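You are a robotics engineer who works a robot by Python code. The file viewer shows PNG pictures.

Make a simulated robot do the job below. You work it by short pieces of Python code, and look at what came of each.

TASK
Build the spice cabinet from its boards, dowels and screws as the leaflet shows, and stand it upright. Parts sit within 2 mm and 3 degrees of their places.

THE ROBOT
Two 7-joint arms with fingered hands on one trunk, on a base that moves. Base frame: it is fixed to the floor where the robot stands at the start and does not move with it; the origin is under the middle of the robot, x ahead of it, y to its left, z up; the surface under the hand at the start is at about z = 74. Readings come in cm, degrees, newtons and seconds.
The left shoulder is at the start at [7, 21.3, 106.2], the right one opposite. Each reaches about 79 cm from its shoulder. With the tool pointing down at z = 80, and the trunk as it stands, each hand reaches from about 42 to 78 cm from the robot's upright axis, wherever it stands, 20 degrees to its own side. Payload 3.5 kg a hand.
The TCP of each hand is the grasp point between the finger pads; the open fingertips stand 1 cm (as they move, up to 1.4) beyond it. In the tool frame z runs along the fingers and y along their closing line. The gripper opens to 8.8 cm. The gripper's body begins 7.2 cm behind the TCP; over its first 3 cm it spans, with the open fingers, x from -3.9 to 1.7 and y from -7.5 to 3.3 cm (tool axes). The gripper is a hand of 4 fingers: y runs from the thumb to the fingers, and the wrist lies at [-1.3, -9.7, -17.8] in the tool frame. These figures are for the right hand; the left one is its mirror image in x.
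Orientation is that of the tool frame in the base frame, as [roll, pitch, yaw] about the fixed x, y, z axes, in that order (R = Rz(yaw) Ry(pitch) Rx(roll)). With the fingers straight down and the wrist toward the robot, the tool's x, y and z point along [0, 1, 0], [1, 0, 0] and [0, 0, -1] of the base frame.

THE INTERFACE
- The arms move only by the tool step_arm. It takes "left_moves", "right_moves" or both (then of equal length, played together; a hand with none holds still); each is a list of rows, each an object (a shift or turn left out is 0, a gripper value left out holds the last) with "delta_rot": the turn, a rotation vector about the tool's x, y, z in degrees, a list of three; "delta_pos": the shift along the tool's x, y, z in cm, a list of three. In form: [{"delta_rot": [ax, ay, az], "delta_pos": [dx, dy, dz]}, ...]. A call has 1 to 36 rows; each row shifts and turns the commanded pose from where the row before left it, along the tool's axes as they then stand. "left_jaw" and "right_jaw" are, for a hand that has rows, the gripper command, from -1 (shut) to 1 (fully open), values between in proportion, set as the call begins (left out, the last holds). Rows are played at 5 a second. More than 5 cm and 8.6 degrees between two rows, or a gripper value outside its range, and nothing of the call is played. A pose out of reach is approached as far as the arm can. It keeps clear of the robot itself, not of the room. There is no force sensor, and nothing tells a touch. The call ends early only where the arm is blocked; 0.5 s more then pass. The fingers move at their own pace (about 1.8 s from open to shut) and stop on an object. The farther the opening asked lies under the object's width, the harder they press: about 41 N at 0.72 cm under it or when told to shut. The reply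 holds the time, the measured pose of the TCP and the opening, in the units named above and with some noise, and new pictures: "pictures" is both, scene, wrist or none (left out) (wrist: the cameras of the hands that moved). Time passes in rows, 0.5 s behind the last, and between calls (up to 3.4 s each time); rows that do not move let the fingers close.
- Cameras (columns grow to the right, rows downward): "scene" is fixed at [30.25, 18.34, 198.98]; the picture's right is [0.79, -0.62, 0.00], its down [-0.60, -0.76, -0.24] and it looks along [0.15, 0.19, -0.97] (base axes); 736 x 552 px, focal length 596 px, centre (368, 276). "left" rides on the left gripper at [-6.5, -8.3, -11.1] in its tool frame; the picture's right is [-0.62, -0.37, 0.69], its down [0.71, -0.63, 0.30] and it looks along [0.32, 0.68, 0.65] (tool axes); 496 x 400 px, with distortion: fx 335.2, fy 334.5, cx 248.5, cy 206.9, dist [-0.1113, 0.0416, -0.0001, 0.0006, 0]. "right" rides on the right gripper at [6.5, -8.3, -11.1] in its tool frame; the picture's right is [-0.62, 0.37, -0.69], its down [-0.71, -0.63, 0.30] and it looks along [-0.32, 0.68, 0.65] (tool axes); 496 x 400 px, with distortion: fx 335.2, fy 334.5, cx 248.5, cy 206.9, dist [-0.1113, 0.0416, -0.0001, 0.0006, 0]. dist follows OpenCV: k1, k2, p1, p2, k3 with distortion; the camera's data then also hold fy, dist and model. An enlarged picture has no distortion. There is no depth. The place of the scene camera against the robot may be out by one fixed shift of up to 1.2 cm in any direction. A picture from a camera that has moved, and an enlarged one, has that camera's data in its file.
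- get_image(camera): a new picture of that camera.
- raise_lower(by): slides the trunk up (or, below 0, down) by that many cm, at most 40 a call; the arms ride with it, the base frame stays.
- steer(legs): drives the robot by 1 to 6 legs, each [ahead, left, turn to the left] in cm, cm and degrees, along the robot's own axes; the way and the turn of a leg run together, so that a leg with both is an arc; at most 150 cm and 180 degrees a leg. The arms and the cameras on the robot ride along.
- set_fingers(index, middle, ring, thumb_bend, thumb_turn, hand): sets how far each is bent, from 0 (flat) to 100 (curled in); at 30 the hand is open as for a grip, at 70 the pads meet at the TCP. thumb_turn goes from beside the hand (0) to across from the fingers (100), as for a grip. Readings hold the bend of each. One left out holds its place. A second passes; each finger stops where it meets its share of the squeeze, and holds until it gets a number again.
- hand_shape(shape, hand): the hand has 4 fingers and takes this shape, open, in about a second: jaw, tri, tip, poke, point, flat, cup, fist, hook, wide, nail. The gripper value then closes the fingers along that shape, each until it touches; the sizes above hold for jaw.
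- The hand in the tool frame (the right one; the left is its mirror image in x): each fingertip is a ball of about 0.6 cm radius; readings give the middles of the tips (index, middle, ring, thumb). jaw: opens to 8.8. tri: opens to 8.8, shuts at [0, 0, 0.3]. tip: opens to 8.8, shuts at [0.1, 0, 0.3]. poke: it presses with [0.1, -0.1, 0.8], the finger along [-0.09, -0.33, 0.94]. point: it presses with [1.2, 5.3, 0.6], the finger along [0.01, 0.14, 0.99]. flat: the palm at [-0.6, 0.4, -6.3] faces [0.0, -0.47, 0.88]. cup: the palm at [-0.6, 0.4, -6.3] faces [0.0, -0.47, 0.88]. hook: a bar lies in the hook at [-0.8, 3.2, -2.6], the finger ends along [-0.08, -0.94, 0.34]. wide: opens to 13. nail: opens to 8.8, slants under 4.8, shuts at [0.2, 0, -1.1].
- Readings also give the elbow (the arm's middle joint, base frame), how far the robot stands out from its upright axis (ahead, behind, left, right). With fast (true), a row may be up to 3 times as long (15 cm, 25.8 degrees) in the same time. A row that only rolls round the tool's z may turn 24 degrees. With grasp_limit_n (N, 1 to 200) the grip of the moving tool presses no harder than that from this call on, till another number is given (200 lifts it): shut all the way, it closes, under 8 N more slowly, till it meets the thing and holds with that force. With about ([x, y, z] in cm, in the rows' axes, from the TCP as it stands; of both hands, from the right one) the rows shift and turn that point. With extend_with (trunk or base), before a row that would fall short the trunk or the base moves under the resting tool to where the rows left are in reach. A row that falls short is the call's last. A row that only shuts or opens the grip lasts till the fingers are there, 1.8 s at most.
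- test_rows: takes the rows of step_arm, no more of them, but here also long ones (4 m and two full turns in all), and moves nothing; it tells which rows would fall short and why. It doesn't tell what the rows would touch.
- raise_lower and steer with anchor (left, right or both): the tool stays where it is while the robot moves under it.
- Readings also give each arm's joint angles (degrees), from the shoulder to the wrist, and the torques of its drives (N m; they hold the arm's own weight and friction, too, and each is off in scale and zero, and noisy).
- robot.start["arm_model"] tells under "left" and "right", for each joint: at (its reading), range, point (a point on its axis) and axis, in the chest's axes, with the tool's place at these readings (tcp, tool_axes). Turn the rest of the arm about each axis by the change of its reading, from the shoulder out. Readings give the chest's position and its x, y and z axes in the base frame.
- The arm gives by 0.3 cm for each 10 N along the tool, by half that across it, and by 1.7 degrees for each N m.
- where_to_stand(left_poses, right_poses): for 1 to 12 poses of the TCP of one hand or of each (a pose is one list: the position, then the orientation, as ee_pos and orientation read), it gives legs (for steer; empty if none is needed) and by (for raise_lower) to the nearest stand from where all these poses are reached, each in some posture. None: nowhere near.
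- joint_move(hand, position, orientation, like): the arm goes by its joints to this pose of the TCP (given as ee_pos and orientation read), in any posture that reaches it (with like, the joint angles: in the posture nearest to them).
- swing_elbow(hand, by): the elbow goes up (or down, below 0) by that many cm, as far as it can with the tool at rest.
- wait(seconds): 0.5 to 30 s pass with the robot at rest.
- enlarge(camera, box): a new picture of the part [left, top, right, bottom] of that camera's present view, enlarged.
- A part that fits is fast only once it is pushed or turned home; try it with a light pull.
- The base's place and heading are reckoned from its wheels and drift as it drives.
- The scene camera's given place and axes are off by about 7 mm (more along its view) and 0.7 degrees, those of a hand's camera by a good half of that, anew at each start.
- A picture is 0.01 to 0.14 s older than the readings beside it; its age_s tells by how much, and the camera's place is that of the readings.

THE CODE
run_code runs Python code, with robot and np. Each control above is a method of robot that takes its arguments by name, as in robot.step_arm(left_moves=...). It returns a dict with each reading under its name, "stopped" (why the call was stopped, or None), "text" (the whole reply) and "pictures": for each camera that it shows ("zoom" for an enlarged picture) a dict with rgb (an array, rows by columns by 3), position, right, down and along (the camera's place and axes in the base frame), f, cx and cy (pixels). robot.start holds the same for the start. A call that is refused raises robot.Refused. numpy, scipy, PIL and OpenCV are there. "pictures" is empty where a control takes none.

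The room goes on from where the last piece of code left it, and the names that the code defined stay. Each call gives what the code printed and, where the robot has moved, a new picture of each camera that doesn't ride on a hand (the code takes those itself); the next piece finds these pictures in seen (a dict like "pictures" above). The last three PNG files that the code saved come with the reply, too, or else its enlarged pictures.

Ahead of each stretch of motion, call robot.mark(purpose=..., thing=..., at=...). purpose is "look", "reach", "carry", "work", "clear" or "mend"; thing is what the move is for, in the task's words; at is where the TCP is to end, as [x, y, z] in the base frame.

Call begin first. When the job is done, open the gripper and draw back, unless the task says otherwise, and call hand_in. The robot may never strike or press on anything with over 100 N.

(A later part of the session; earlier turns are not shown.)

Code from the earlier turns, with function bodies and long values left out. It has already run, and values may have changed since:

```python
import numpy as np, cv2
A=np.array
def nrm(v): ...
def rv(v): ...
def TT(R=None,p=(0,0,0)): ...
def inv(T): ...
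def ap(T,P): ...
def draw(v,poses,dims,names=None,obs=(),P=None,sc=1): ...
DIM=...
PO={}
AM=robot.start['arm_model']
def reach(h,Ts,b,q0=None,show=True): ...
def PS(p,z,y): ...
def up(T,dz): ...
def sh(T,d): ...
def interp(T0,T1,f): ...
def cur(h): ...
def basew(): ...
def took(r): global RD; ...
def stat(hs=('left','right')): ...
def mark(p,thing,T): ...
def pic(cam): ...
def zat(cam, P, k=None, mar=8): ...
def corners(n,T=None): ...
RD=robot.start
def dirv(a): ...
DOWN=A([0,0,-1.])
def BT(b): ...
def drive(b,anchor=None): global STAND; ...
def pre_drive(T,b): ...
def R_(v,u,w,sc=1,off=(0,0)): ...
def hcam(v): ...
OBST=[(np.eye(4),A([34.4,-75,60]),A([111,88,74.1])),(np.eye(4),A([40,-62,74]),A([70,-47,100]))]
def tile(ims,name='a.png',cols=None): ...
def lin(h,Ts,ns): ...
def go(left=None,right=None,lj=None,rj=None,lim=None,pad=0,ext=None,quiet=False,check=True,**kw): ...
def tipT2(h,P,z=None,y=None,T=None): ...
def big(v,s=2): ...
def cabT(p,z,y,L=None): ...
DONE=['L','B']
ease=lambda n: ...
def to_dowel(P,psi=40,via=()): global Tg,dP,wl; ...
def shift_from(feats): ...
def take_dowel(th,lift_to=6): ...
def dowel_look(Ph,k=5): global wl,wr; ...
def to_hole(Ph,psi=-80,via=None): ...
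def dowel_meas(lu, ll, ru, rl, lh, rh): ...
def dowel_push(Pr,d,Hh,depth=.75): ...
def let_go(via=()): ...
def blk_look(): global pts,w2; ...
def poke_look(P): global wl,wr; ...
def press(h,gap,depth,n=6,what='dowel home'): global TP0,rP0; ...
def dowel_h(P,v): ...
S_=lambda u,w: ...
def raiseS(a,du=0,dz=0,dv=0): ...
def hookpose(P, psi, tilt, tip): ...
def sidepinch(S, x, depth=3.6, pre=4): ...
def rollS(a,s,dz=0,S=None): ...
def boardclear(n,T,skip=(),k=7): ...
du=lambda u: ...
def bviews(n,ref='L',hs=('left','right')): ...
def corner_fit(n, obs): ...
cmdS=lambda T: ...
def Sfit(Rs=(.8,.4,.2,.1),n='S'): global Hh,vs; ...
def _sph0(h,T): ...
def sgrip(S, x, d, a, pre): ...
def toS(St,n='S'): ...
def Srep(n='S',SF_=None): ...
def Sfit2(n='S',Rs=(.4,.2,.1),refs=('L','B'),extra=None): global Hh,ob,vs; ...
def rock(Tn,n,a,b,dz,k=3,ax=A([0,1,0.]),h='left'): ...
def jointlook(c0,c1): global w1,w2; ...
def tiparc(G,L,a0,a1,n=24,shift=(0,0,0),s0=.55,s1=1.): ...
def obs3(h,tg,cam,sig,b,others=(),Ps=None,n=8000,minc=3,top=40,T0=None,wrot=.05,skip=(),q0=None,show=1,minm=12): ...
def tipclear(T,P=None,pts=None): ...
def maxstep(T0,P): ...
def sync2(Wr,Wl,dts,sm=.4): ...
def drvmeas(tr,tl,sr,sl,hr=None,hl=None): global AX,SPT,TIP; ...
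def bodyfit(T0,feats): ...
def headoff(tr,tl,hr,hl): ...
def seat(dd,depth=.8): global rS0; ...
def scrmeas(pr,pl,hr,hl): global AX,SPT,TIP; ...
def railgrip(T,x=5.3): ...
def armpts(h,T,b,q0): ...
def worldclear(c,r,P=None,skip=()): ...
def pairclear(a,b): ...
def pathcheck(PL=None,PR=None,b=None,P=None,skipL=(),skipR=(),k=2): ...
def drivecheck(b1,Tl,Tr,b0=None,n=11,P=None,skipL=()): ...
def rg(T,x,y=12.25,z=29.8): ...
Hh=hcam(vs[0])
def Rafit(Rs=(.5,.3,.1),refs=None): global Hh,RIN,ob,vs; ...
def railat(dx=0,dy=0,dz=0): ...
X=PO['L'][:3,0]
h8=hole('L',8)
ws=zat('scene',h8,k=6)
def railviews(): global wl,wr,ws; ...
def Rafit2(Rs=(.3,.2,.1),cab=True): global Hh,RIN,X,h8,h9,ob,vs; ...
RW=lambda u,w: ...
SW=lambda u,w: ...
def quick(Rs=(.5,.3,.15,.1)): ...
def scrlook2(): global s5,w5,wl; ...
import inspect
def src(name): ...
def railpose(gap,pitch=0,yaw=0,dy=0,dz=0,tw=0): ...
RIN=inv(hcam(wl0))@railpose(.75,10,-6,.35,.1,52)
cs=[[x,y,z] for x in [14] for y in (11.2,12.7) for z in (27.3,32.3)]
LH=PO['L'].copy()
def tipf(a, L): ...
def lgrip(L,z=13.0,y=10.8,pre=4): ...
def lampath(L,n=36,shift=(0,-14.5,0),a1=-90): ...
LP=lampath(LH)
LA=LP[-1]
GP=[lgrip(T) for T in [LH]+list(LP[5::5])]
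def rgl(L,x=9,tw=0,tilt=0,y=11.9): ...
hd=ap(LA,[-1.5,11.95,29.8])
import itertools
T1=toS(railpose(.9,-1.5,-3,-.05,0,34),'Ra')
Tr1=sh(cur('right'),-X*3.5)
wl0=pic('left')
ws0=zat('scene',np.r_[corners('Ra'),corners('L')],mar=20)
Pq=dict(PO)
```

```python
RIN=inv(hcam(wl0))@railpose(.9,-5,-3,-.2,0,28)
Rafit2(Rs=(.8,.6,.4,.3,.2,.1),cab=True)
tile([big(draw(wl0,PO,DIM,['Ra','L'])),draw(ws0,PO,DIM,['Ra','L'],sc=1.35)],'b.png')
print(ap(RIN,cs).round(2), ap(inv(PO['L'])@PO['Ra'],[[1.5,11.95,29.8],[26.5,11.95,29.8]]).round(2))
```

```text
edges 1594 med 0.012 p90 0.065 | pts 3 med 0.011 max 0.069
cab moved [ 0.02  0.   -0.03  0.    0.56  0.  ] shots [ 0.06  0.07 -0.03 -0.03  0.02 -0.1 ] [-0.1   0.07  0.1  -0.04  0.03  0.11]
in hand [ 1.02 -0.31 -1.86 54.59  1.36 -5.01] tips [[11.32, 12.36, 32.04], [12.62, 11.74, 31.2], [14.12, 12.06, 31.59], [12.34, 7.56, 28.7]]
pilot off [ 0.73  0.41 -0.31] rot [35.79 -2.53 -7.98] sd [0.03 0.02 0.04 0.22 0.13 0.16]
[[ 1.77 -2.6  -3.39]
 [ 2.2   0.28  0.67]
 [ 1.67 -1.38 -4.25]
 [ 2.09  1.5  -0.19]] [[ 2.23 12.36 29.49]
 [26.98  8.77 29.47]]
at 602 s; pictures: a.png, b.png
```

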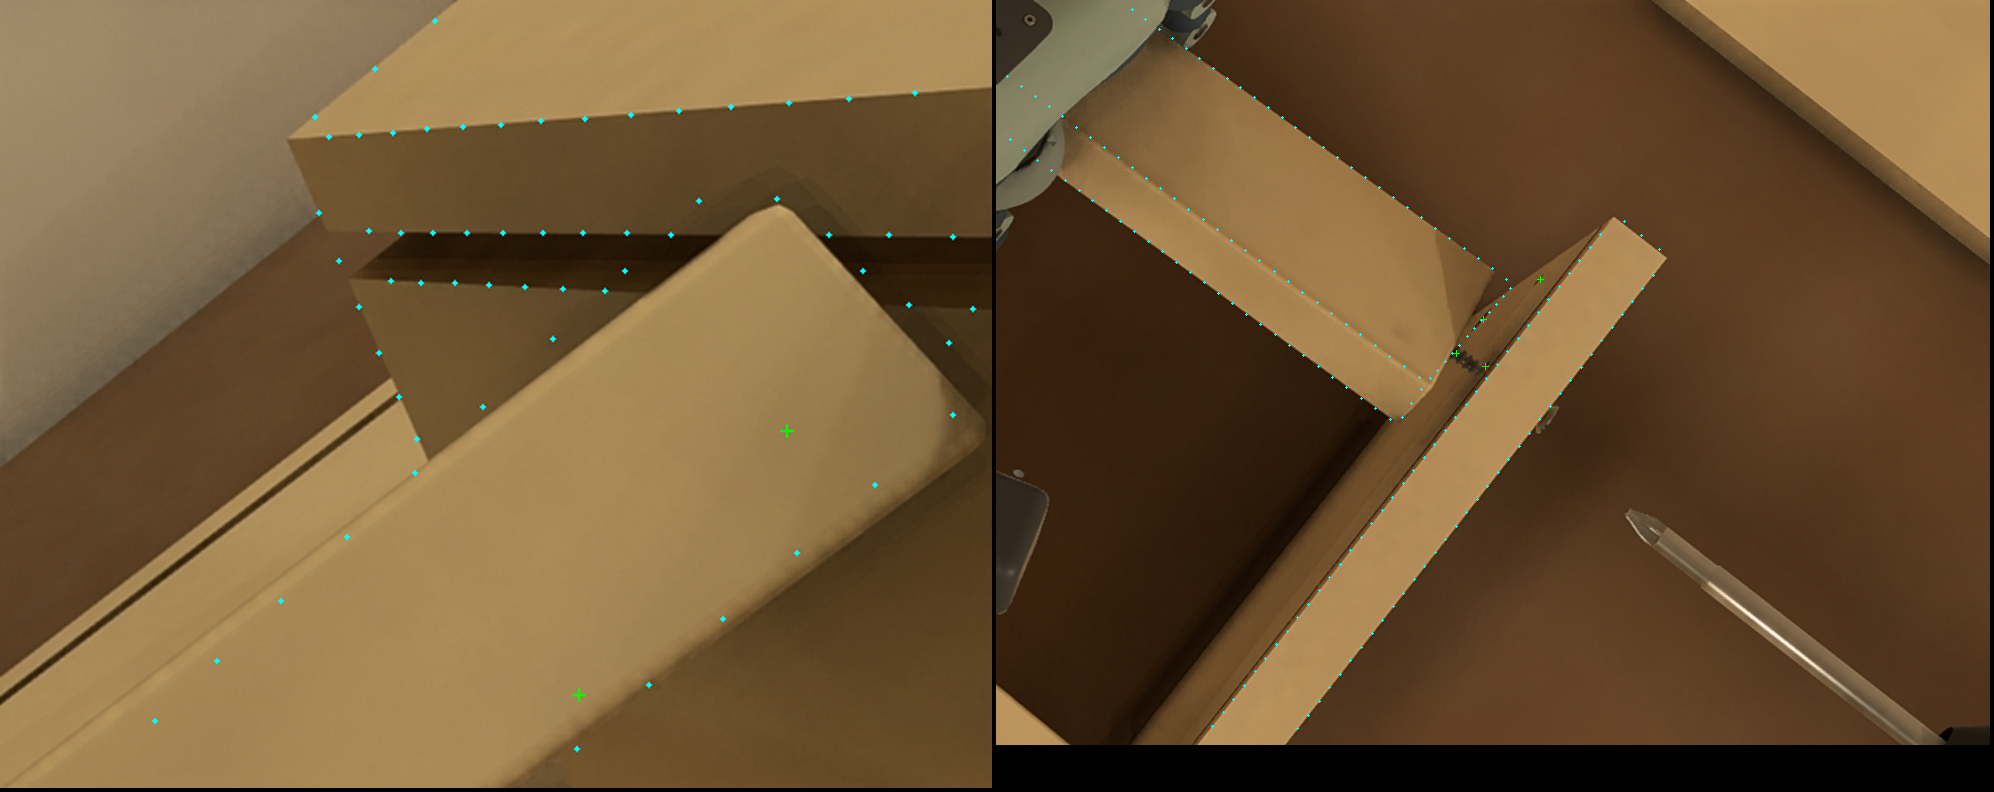

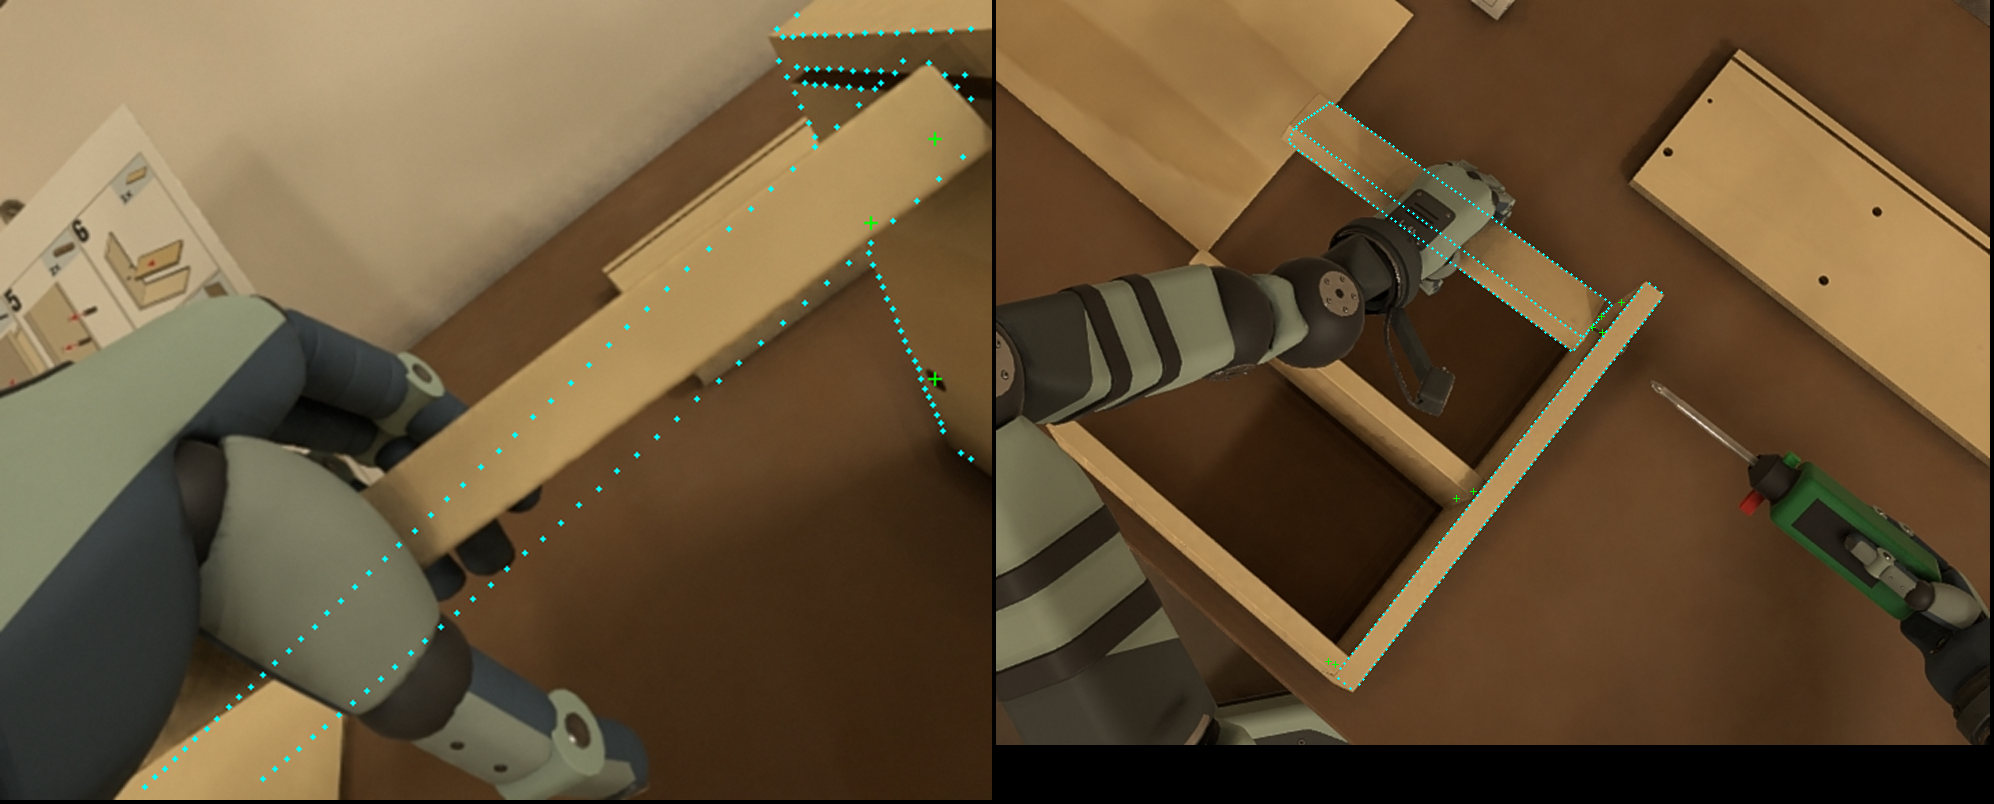

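```python
from scipy.optimize import least_squares
def pfit(f,x0,pts=(),lines=(),sig=None):
    # pts: (view,scale,(px,py),local point); lines: (view,scale,(px,py),localA,localB)
    def res(x):
        T=f(x);o=[]
        for v,s,p,q in pts:
            c,d=R_(v,*p,s);w=ap(T,q)-c;o+=list(w-d*(w@d))
        for v,s,p,a,b in lines:
            c,d=R_(v,*p,s);a_,b_=ap(T,a),ap(T,b);n=nrm(np.cross(d,b_-a_));o.append((a_-c)@n)
        if sig is not None: o+=list((A(x)-x0)/A(sig)*.05)
        return A(o)
    r=least_squares(res,x0);print(r.x.round(2),'res',np.abs(r.fun).max().round(2));return r.x,f(r.x)
x,T=pfit(lambda x:railpose(*x),[1.,-3,0,0,0,30],
  pts=[(ws,1.35,(1494-996,268),[1.5,12.7,32.3]),(ws,1.35,(1435-996,387),[1.5,12.7,27.3]),(ws,1.35,(1397-996,420),[1.5,11.2,27.3]),(ws0,1.35,(1320-996,94),[26.5,12.7,32.3]),(wl0,2,(928,61),[1.5,12.7,27.3])],
  lines=[(wl0,2,(385,470),[1.5,12.7,27.3],[26,12.7,27.3]),(wl0,2,(428,566),[1.5,11.2,27.3],[26,11.2,27.3]),(wl0,2,(900,215),[1.5,11.2,27.3],[26,11.2,27.3]),(ws,1.35,(1060-996,176),[1.5,11.2,27.3],[26,11.2,27.3])])
PO['Ra']=T;RIN=inv(hcam(wl0))@T
print(ap(RIN,cs).round(2),ap(inv(RIN),RD['left_fingertips']).round(2))
tile([big(draw(wl0,PO,DIM,['Ra','L'])),draw(ws0,PO,DIM,['Ra','L'],sc=1.35)],'b.png')
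```

```text
[ 0.91  0.66  2.73  0.04 -0.19 37.18] res 0.17
[[ 1.4  -2.49 -5.04]
 [ 2.47  0.32 -1.04]
 [ 1.16 -1.25 -5.84]
 [ 2.23  1.56 -1.85]] [[10.77 11.7  32.97]
 [12.11 10.93 32.31]
 [13.57 11.11 32.89]
 [11.74  6.74 29.85]]
at 602 s; pictures: b.png
```

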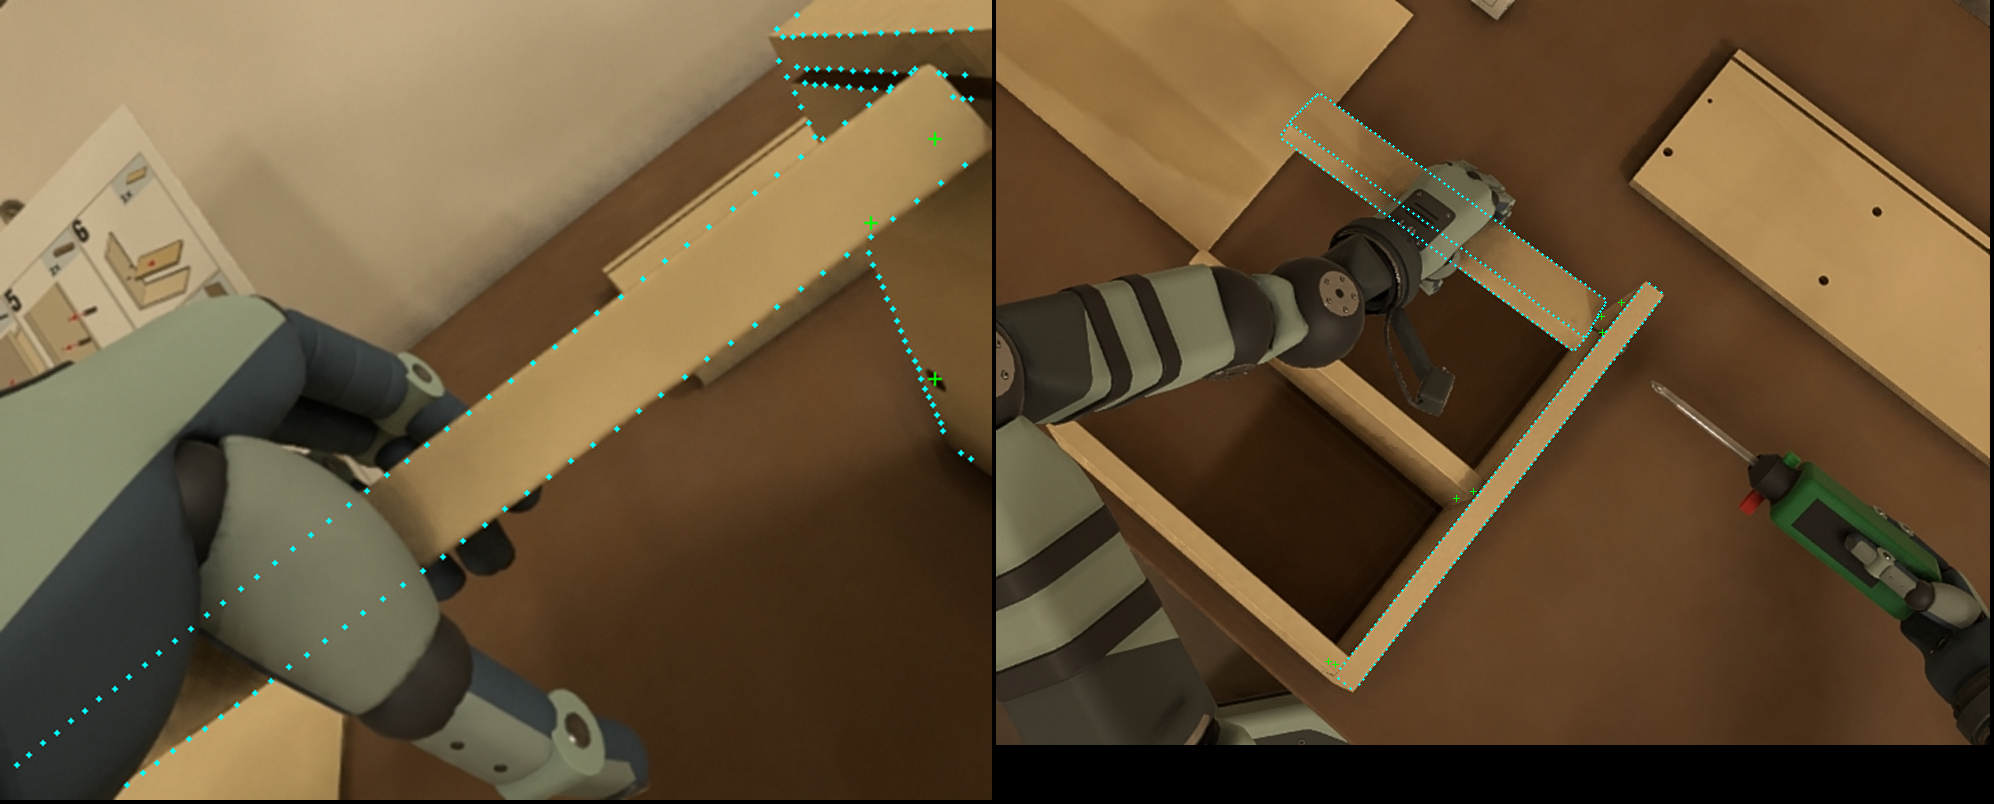

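```python
for b in ([14,10,5,118],[15,15,0,116],[15,20,0,116]):
  print(b,[ (tw,round(reach('left',[rgl(LA,tw=tw,tilt=tl)@TT(None,[0,0,-5]),rgl(LA,tw=tw,tilt=tl),rgl(LA,tilt=tl)],b,show=False))) for tw in (20,35,50) for tl in (0,)],
     round(reach('left',GP,b,show=False)),round(reach('right',[tipT2('right',hd+[0,0,dz],DOWN,dirv(60)) for dz in(2,-2)],b,show=False)))
```

```text
[14, 10, 5, 118] [(20, 37), (35, -15), (50, -52)] 26 23
[15, 15, 0, 116] [(20, 43), (35, 30), (50, -19)] 23 26
[15, 20, 0, 116] [(20, 44), (35, 37), (50, -14)] 14 32
at 602 s; pictures: none, as the robot has not moved
```

```python
Hh=hcam(wl0)
T1=toS(railpose(.95,-6.5,1,-.25,-.05,35),'Ra');a=armpts('left',T1,basew(),RD['left_joint angles']);print(T1[:3,3].round(2),worldclear(a[0],a[1],None,('Ra',)))
mark('clear','rail (let it hang on its screw)',T1)
go(left=lin('left',[T1],[5]))
r=took(robot.set_fingers(index=32,middle=32,ring=32,thumb_bend=22,hand='left'));print(RD['left_fingertips'],RD['left_bend'])
wl0=pic('left');ws0=zat('scene',np.r_[corners('Ra'),corners('L')],mar=20);ws=zat('scene',h8,k=6)
PO['Ra']=railpose(.95,-9,1,-.4,-.05,35)
tile([big(draw(wl0,PO,DIM,['Ra','L'])),draw(ws0,PO,DIM,['Ra','L'],sc=1.35)],'a.png');tile([draw(ws,PO,DIM,['Ra','L'],sc=1.35)],'b.png')
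```

```text
[67.21 12.27 82.17] 1.0318625840542754
left t 604 p [67.86 12.57 82.09] dp [ 0.65  0.3  -0.08] dr [-0.19  0.11 -0.62] open 4.12 q [155, 75, -24, 113, -23, 14, -63] elb [ 34.  28. 115.]
[[-0.51, 4.72, 0.34], [0.8, 4.78, 0.28], [2.26, 4.72, -0.03], [0.66, -5.58, -0.21]] [34.0, 32.0, 32.0, 23.0, 100.0]
at 605 s; pictures: scene, a.png, b.png
```

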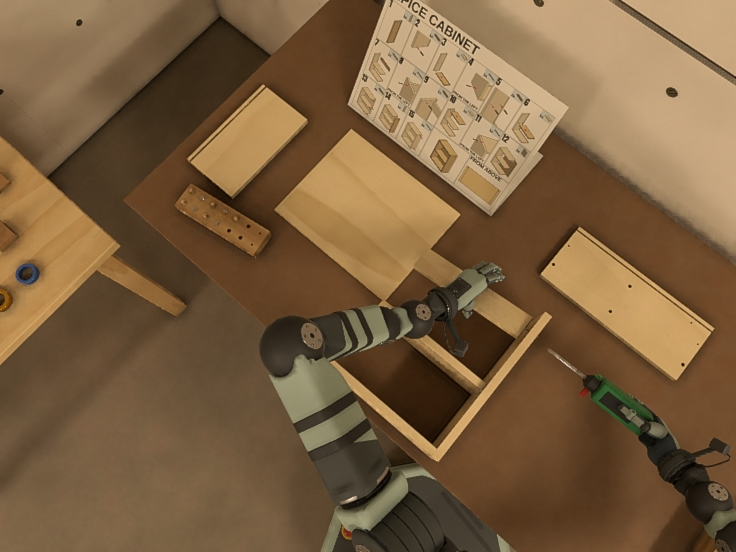

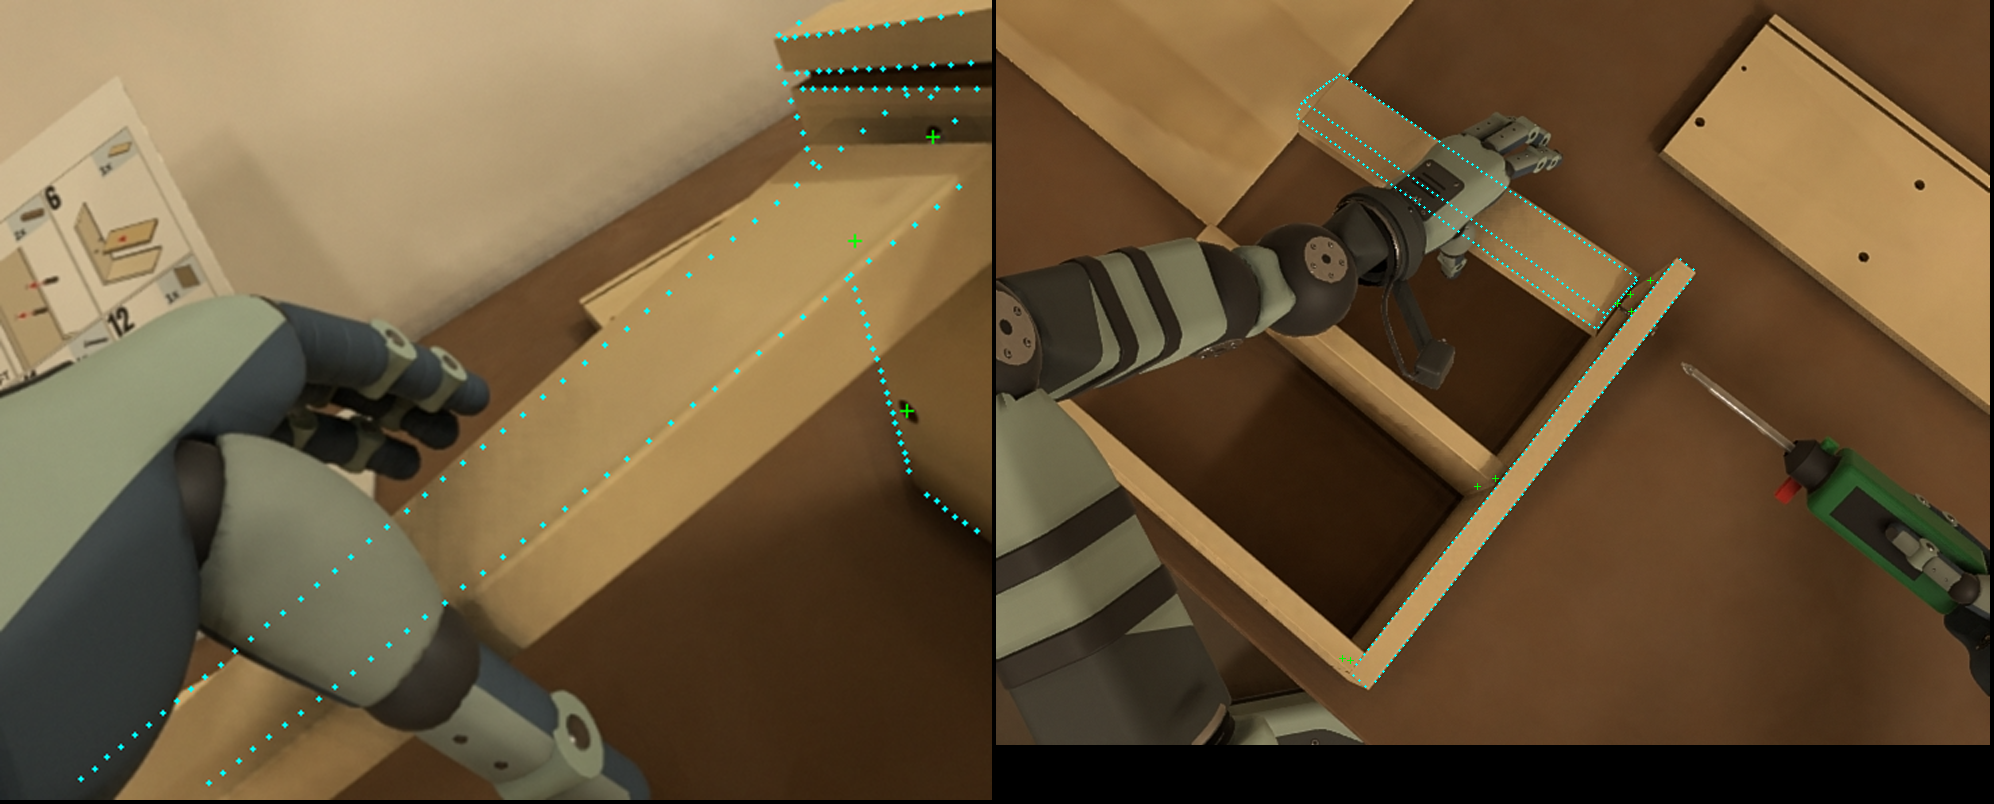

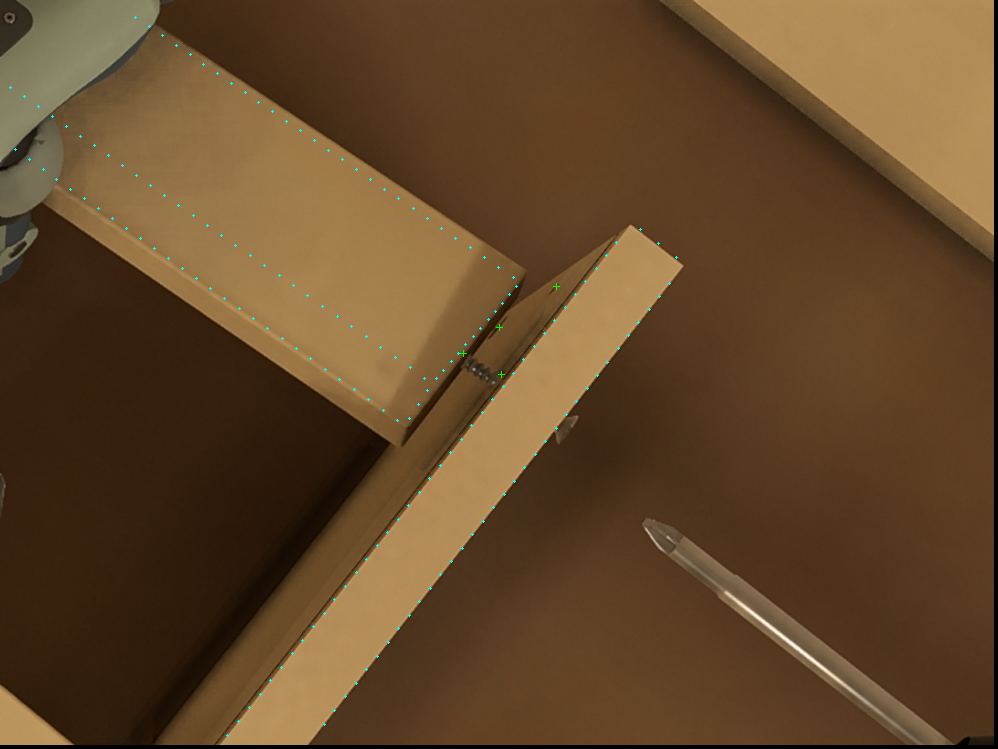

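```python
RIN=inv(hcam(wl0))@railpose(.95,-9,2,-.4,-.15,5)
Rafit2(Rs=(.5,.4,.3,.2,.1),cab=True)
tile([big(draw(wl0,PO,DIM,['Ra','L'])),draw(ws0,PO,DIM,['Ra','L'],sc=1.35)],'b.png')
RAH=inv(PO['L'])@PO['Ra']
LH=PO['L'].copy()
bL=[14.5,13,2,117]
Gl=lgrip(LH)
Tl0=cur('left');Tl1=up(Tl0@TT(None,[0,0,-5]),3)
Tlp=pre_drive(up(Gl,12-7),bL);print(Tlp.round(1))
Trp=BT(basew())@tipT2('right',[40,-42,98],DOWN,dirv(10));print(Trp.round(1),ap(BT(bL),[40,-42,105]))
print([ (np.round(o[0][:3,3],1),o[1],o[2]) for o in OBST])
```

```text
edges 1929 med 0.012 p90 0.066 | pts 1 med 0.003 max 0.026
cab moved [-0.    0.    0.    0.    0.01  0.  ] shots [ 0.03 -0.16 -0.04 -0.05 -0.05 -0.15] [-0.09  0.08  0.1  -0.03  0.03  0.11]
in hand [ 1.11 -0.86 -2.51 25.86  6.13 -5.3 ] tips [[10.79, 12.49, 35.84], [12.08, 12.35, 36.02], [13.57, 12.35, 36.0], [12.32, 8.21, 26.51]]
pilot off [ 0.83 -0.33 -0.23] rot [  5.5    0.71 -11.28] sd [0.01 0.01 0.03 0.11 0.16 0.05]
[[  1.   -0.3   0.   46.7]
 [ -0.3  -1.    0.  -37.8]
 [  0.    0.   -1.   89.8]
 [  0.    0.    0.    1. ]]
[[ -0.    1.    0.   47.4]
 [  1.    0.   -0.  -66.2]
 [ -0.    0.   -1.  114.6]
 [  0.    0.    0.    1. ]] [ 55.94141194 -27.57843487 105.        ]
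[(array([0., 0., 0.]), array([ 34.4, -75. ,  60. ]), array([111. ,  88. ,  74.1])), (array([0., 0., 0.]), array([ 40, -62,  74]), array([ 70, -47, 100])), (array([85., 23., 74.]), array([ 0. ,  0. , -0.3]), array([29.5, 41.7,  0.3]))]
at 605 s; pictures: a.png, b.png
```

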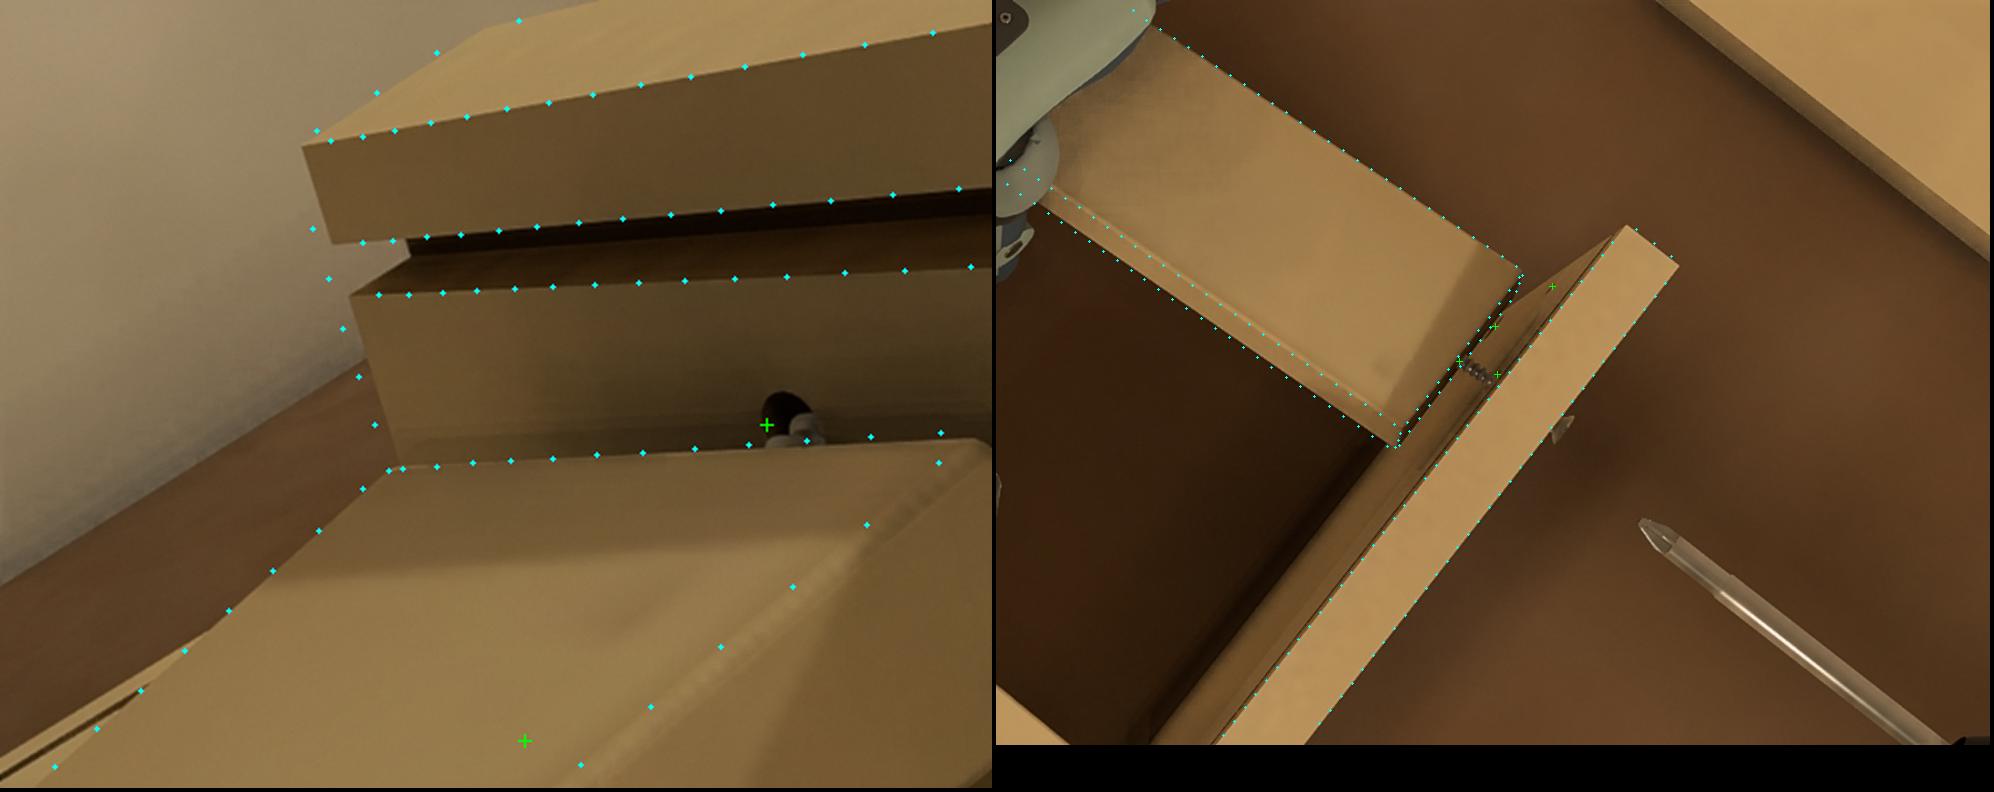

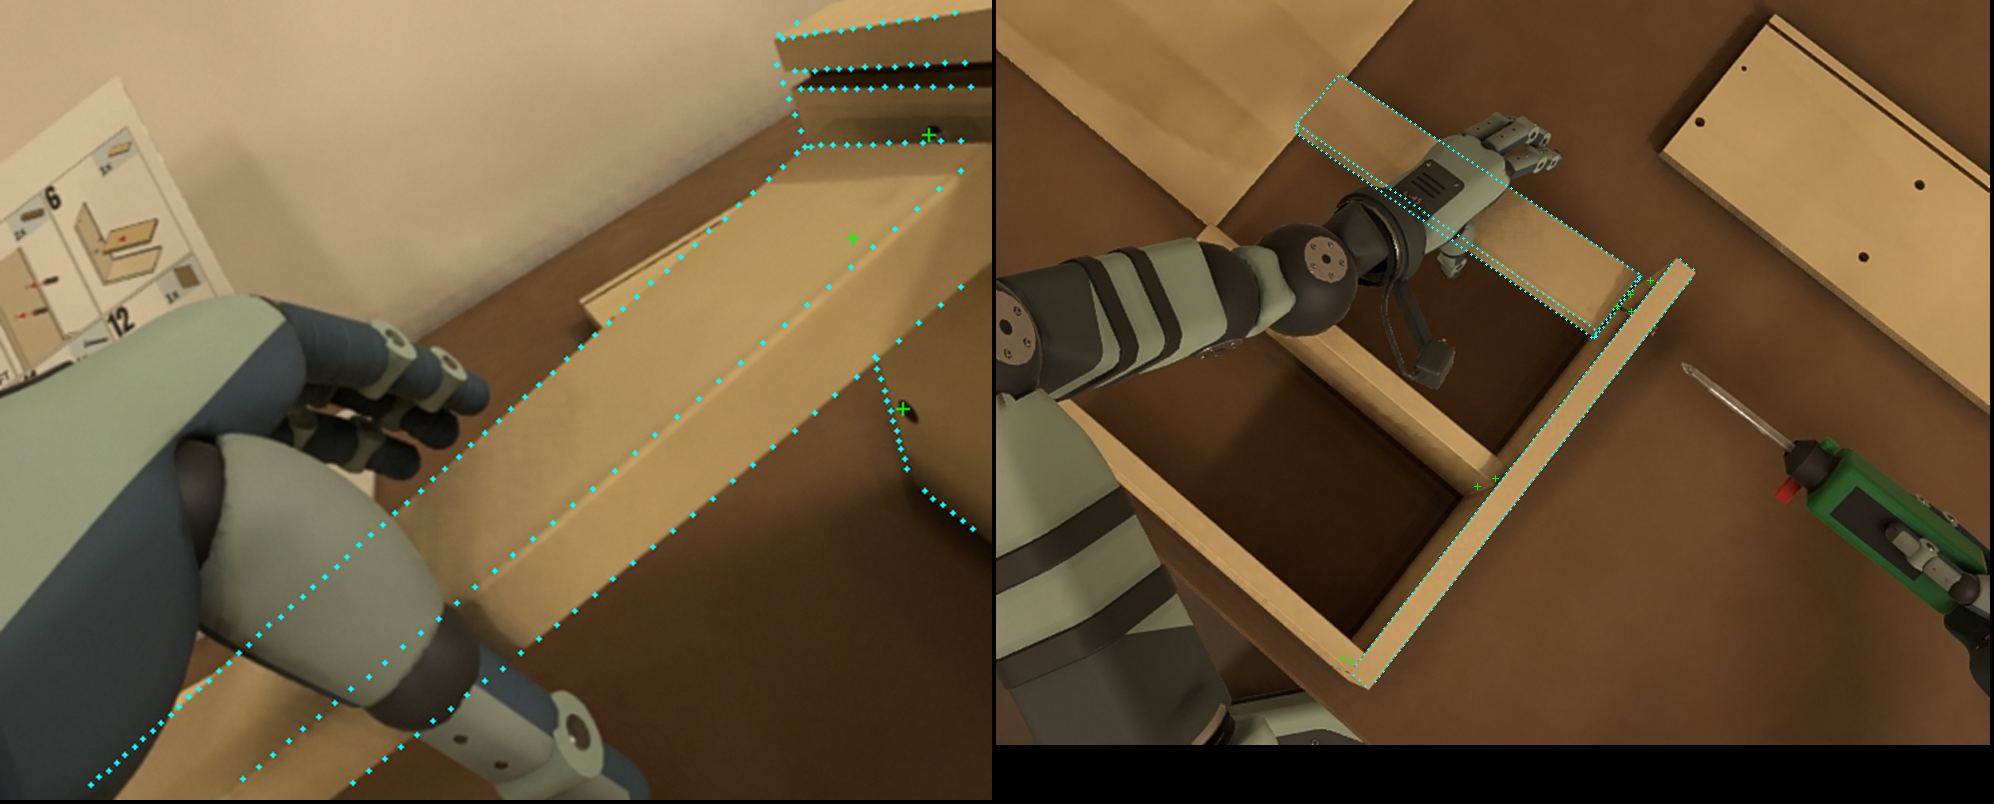

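```python
bL=[14.5,13,4,110]
Tl2=PS([54,3,96],DOWN,dirv(-55))
Tr2=tipT2('right',[56,-27,98],DOWN,dirv(5))
Tr1=up(sh(cur('right'),[-1,-3,0]),8)
PR,PL=sync2([Tr1,interp(Tr1,Tr2,.5),Tr2],[Tl1,up(interp(Tl1,Tl2,.4),4),Tl2],[.9,1.3,1.3])
pathcheck(PL,PR)
for b in (basew(),[14.4,-3,-2.5,110],bL): print(round(reach('left',[Tl2],b,q0=RD['left_joint angles'])),round(reach('right',[Tr2],b,q0=RD['right_joint angles'])))
print(reach('left',[Tl2]+GP,bL),reach('right',[Tr2,tipT2('right',hd+[0,0,3],DOWN,dirv(60))],bL))
```

```text
margin L [30, 26, 23, 20, 19, 17, 16, 14, 12, 9, 9]
margin R [52, 49, 45, 42, 40, 40, 32, 25, 20, 16, 15]
world L [0, 0, 3, 5, 6, 7, 8, 8, 7, 7, 7]
world R [-4, -2, 0, 3, 7, 9, 13, 16, 18, 19, 19]
pair [12, 13, 15, 15, 16, 19, 21, 22, 19, 14, 13]
 q [151.  -1. -57. 135. -67. -18. -70.] err 0.0 mar 9 elb [ 41.  -0. 135.] wr [ 49.  12. 114.]
 q [153.  14.  77. 105.  69. -22.  -8.] err 0.0 mar 15 elb [ 31. -48. 136.] wr [ 46. -28. 132.]
9 15
 q [123.  48.  75. 134.  51.  -0. -51.] err 0.0 mar 10 elb [ 42.  37. 121.] wr [ 49.  12. 114.]
 q [161.  47.  66. 117.  77. -21. -29.] err 0.0 mar 7 elb [ 28. -45. 130.] wr [ 46. -28. 132.]
10 7
 q [122.   6.  78. 110.  46.   2. -38.] err 0.0 mar 29 elb [ 46.  37. 125.] wr [ 49.  12. 114.]
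 q [168.  72.  55. 103.  82. -15. -66.] err 7.4 mar 2 elb [ 29. -35. 121.] wr [ 50. -26. 130.]
29 -72
 q [122.   6.  77. 111.  45.   2. -38.] err 0.0 mar 29 elb [ 46.  37. 125.] wr [ 49.  12. 114.]
 q [100.   5.  74. 103.  36.  -5. -86.] err 0.0 mar 28 elb [ 49.  36. 114.] wr [ 52.  11. 103.]
 q [100.   6.  75. 104.  35.  -5. -86.] err 0.0 mar 29 elb [ 49.  37. 114.] wr [ 52.  11. 103.]
 q [ 96.  -0.  81.  97.  36.  -4. -87.] err 0.0 mar 23 elb [ 50.  34. 113.] wr [ 52.   7. 104.]
 q [ 99.   6.  79. 103.  18.  -3. -86.] err 0.0 mar 29 elb [ 49.  37. 114.] wr [ 52.   9. 107.]
 q [ 98.  32.  70. 120. -10.  -9. -96.] err 0.0 mar 24 elb [ 46.  50. 113.] wr [ 52.  22. 105.]
 q [  91.   50.   59.  122.  -37.  -31. -102.] err 0.0 mar 22 elb [ 40.  57. 109.] wr [52. 33. 99.]
 q [ 66.  57.  73. 114. -49. -51. -98.] err 0.0 mar 30 elb [ 35.  59. 102.] wr [52. 39. 93.]
 q [ 52.  57.  87. 109. -52. -58. -93.] err 0.0 mar 32 elb [33. 59. 99.] wr [52. 41. 90.]
 q [159.  -7. -78. 106. -73. -27. -12.] err 0.0 mar 11 elb [ 34.  -6. 138.] wr [ 46. -28. 132.]
 q [144.  -3.  62.  53.  45. -54. -58.] err 0.0 mar 20 elb [ 41.  -2. 133.] wr [ 62.  16. 139.]
22.358703259855805 10.783082777178372
at 605 s; pictures: none, as the robot has not moved
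```

```python
Tr2=BT(basew())@tipT2('right',[44,-35,102],DOWN,dirv(0))
Tl2=PS([55,5,96],DOWN,dirv(-40))
PR,PL=sync2([Tr1,up(interp(Tr1,Tr2,.5),4),Tr2],[Tl1,up(interp(Tl1,Tl2,.4),4),Tl2],[.9,1.4,1.4])
pathcheck(PL,PR)
reach('right',[Tr2],basew(),q0=RD['right_joint angles']);print(ap(BT(bL),[44,-35,102]))
print([round(tipclear(T)) for T in PR])
```

```text
margin L [30, 26, 23, 21, 19, 18, 16, 14, 11, 9, 7]
margin R [52, 49, 45, 41, 39, 32, 22, 15, 9, 2, -10]
world L [0, 0, 3, 5, 6, 7, 8, 8, 8, 7, 7]
world R [-4, -2, 0, 2, 6, 6, 7, 4, 0, 0, 0]
pair [12, 13, 15, 18, 23, 29, 36, 43, 42, 42, 42]
 q [168.  52.  51.  97.  82. -22. -53.] err 1.2 mar 2 elb [ 20. -64. 129.] wr [ 43. -59. 135.]
[ 60.83429479 -18.84545691 102.        ]
[0, 1, 2, 4, 6, 8, 10, 12, 15, 13, 10, 9, 7, 5, 4, 3, 0, 0, 0, 0, 0]
at 605 s; pictures: none, as the robot has not moved
```

```python
res=[];b0=basew();qR=RD['right_joint angles']
for x_,y_,z_,ps,tl,ta in itertools.product((46,54),(-26,-32),(101,),(0,30,60),(0,25,45),(0,45,90)):
    if tl==0 and ta: continue
    zt=nrm(A(DOWN)*np.cos(np.radians(tl))+dirv(ta)*np.sin(np.radians(tl)))
    T=BT(b0)@tipT2('right',[x_,y_,z_],zt,dirv(ps))
    a=armpts('right',T,b0,qR);res.append((round(a[2]),x_,y_,z_,ps,tl,ta,a[3].round(0).tolist(),round(worldclear(a[0],a[1]),1)))
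for r_ in sorted(res,key=lambda r:-r[0])[:14]: print(r_)
```

```text
(41, 54, -26, 101, 60, 45, 45, [118.0, 95.0, 87.0, 103.0, 34.0, -50.0, -110.0], np.float64(-0.3))
(37, 54, -26, 101, 60, 45, 90, [124.0, 64.0, 64.0, 56.0, 32.0, -78.0, -82.0], np.float64(-0.3))
(36, 54, -32, 101, 60, 45, 45, [118.0, 92.0, 91.0, 87.0, 48.0, -60.0, -124.0], np.float64(-0.3))
(35, 46, -32, 101, 60, 45, 45, [109.0, 107.0, 104.0, 101.0, 49.0, -63.0, -120.0], np.float64(-0.3))
(35, 54, -32, 101, 30, 45, 45, [121.0, 104.0, 91.0, 109.0, 40.0, -27.0, -77.0], np.float64(-0.3))
(34, 54, -32, 101, 30, 45, 90, [134.0, 60.0, 51.0, 45.0, 50.0, -72.0, -75.0], np.float64(-0.3))
(31, 54, -26, 101, 30, 45, 90, [130.0, 67.0, 69.0, 65.0, 53.0, -54.0, -69.0], np.float64(-0.3))
(31, 54, -26, 101, 60, 25, 90, [139.0, 51.0, 51.0, 57.0, 50.0, -74.0, -101.0], np.float64(-0.3))
(29, 46, -26, 101, 60, 45, 45, [120.0, 109.0, 95.0, 115.0, 41.0, -53.0, -108.0], np.float64(-0.3))
(27, 54, -32, 101, 0, 45, 45, [124.0, 100.0, 98.0, 117.0, 57.0, -4.0, -42.0], np.float64(-0.3))
(27, 54, -32, 101, 60, 25, 90, [140.0, 51.0, 35.0, 48.0, 19.0, -88.0, -82.0], np.float64(-0.3))
(26, 46, -26, 101, 60, 45, 90, [133.0, 79.0, 70.0, 74.0, 58.0, -69.0, -95.0], np.float64(-0.3))
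(26, 54, -32, 101, 0, 45, 90, [140.0, 58.0, 48.0, 51.0, 58.0, -58.0, -60.0], np.float64(-0.3))
(25, 46, -32, 101, 30, 45, 45, [123.0, 116.0, 100.0, 119.0, 49.0, -33.0, -76.0], np.float64(-0.3))
at 605 s; pictures: none, as the robot has not moved
```

```python
zt=nrm(A(DOWN)+dirv(45))
Tr2=BT(b0)@tipT2('right',[52,-31,102],zt,dirv(55))
Tl2=PS([54,3,96],DOWN,dirv(-55))
PR,PL=sync2([Tr1,up(interp(Tr1,Tr2,.45),5),Tr2],[Tl1,up(interp(Tl1,Tl2,.4),4),Tl2],[.9,1.2,1.2])
pathcheck(PL,PR);print([round(tipclear(T)) for T in PR])
mark('clear','rail',Tl2)
go(left=PL,right=PR)
mark('reach','left side (to stand the frame on the boards\' free ends)',Gl)
drive(bL[:3],anchor='left');stat()
ws0=zat('scene',np.r_[corners('Ra'),corners('L')],mar=20)
tile([big(draw(pic('left'),PO,DIM)),draw(ws0,PO,DIM,['Ra']+DONE,sc=1.35)],'a.png')
```

```text
margin L [31, 28, 25, 23, 21, 20, 19, 18, 17, 16, 15, 14, 12, 10, 9]
margin R [52, 51, 48, 45, 42, 36, 32, 29, 27, 27, 27, 30, 34, 42, 40]
world L [0, 0, 1, 2, 4, 6, 6, 6, 7, 8, 8, 8, 7, 7, 7]
world R [-4, -3, -1, 0, 1, 1, 3, 4, 5, 5, 3, 1, 0, 0, 0]
pair [12, 13, 14, 15, 16, 19, 23, 27, 31, 35, 39, 43, 48, 49, 48]
[0, 0, 1, 2, 3, 5, 6, 7, 8, 9, 11, 13, 15, 14, 12, 10, 8, 7, 5, 4, 2, 2, 1, 0, 0, 0, 0, 0, 0]
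left t 612 p [54.48  3.44 96.06] dp [0.48 0.44 0.06] dr [ 0.    0.   -0.42] open 8.81 q [156, 4, -51, 133, -58, -20, -70] elb [ 38.   2. 136.]
right t 612 p [ 50.98 -63.86 113.86] dp [0.44 0.42 0.08] dr [0.15 0.09 0.24] open 2.53 q [122, 98, 89, 97, 44, -53, -111] elb [ 12. -70. 109.]
base [ 14.9  -9.2  -5.3 110.1]
left t 615 p [54.65  3.06 95.99] dp [ 0.65  0.06 -0.01] dr [ 0.36  0.01 -0.92] open 8.81 q [158, -14, -31, 138, -59, -7, -54] elb [ 37.   4. 136.]
right t 615 p [ 54.54 -51.48 113.91] dp [0.52 0.03 0.13] dr [0.22 0.03 0.06] open 2.52 q [122, 98, 89, 97, 44, -53, -111] elb [ 17. -61. 109.]
at 615 s; pictures: scene, a.png
```

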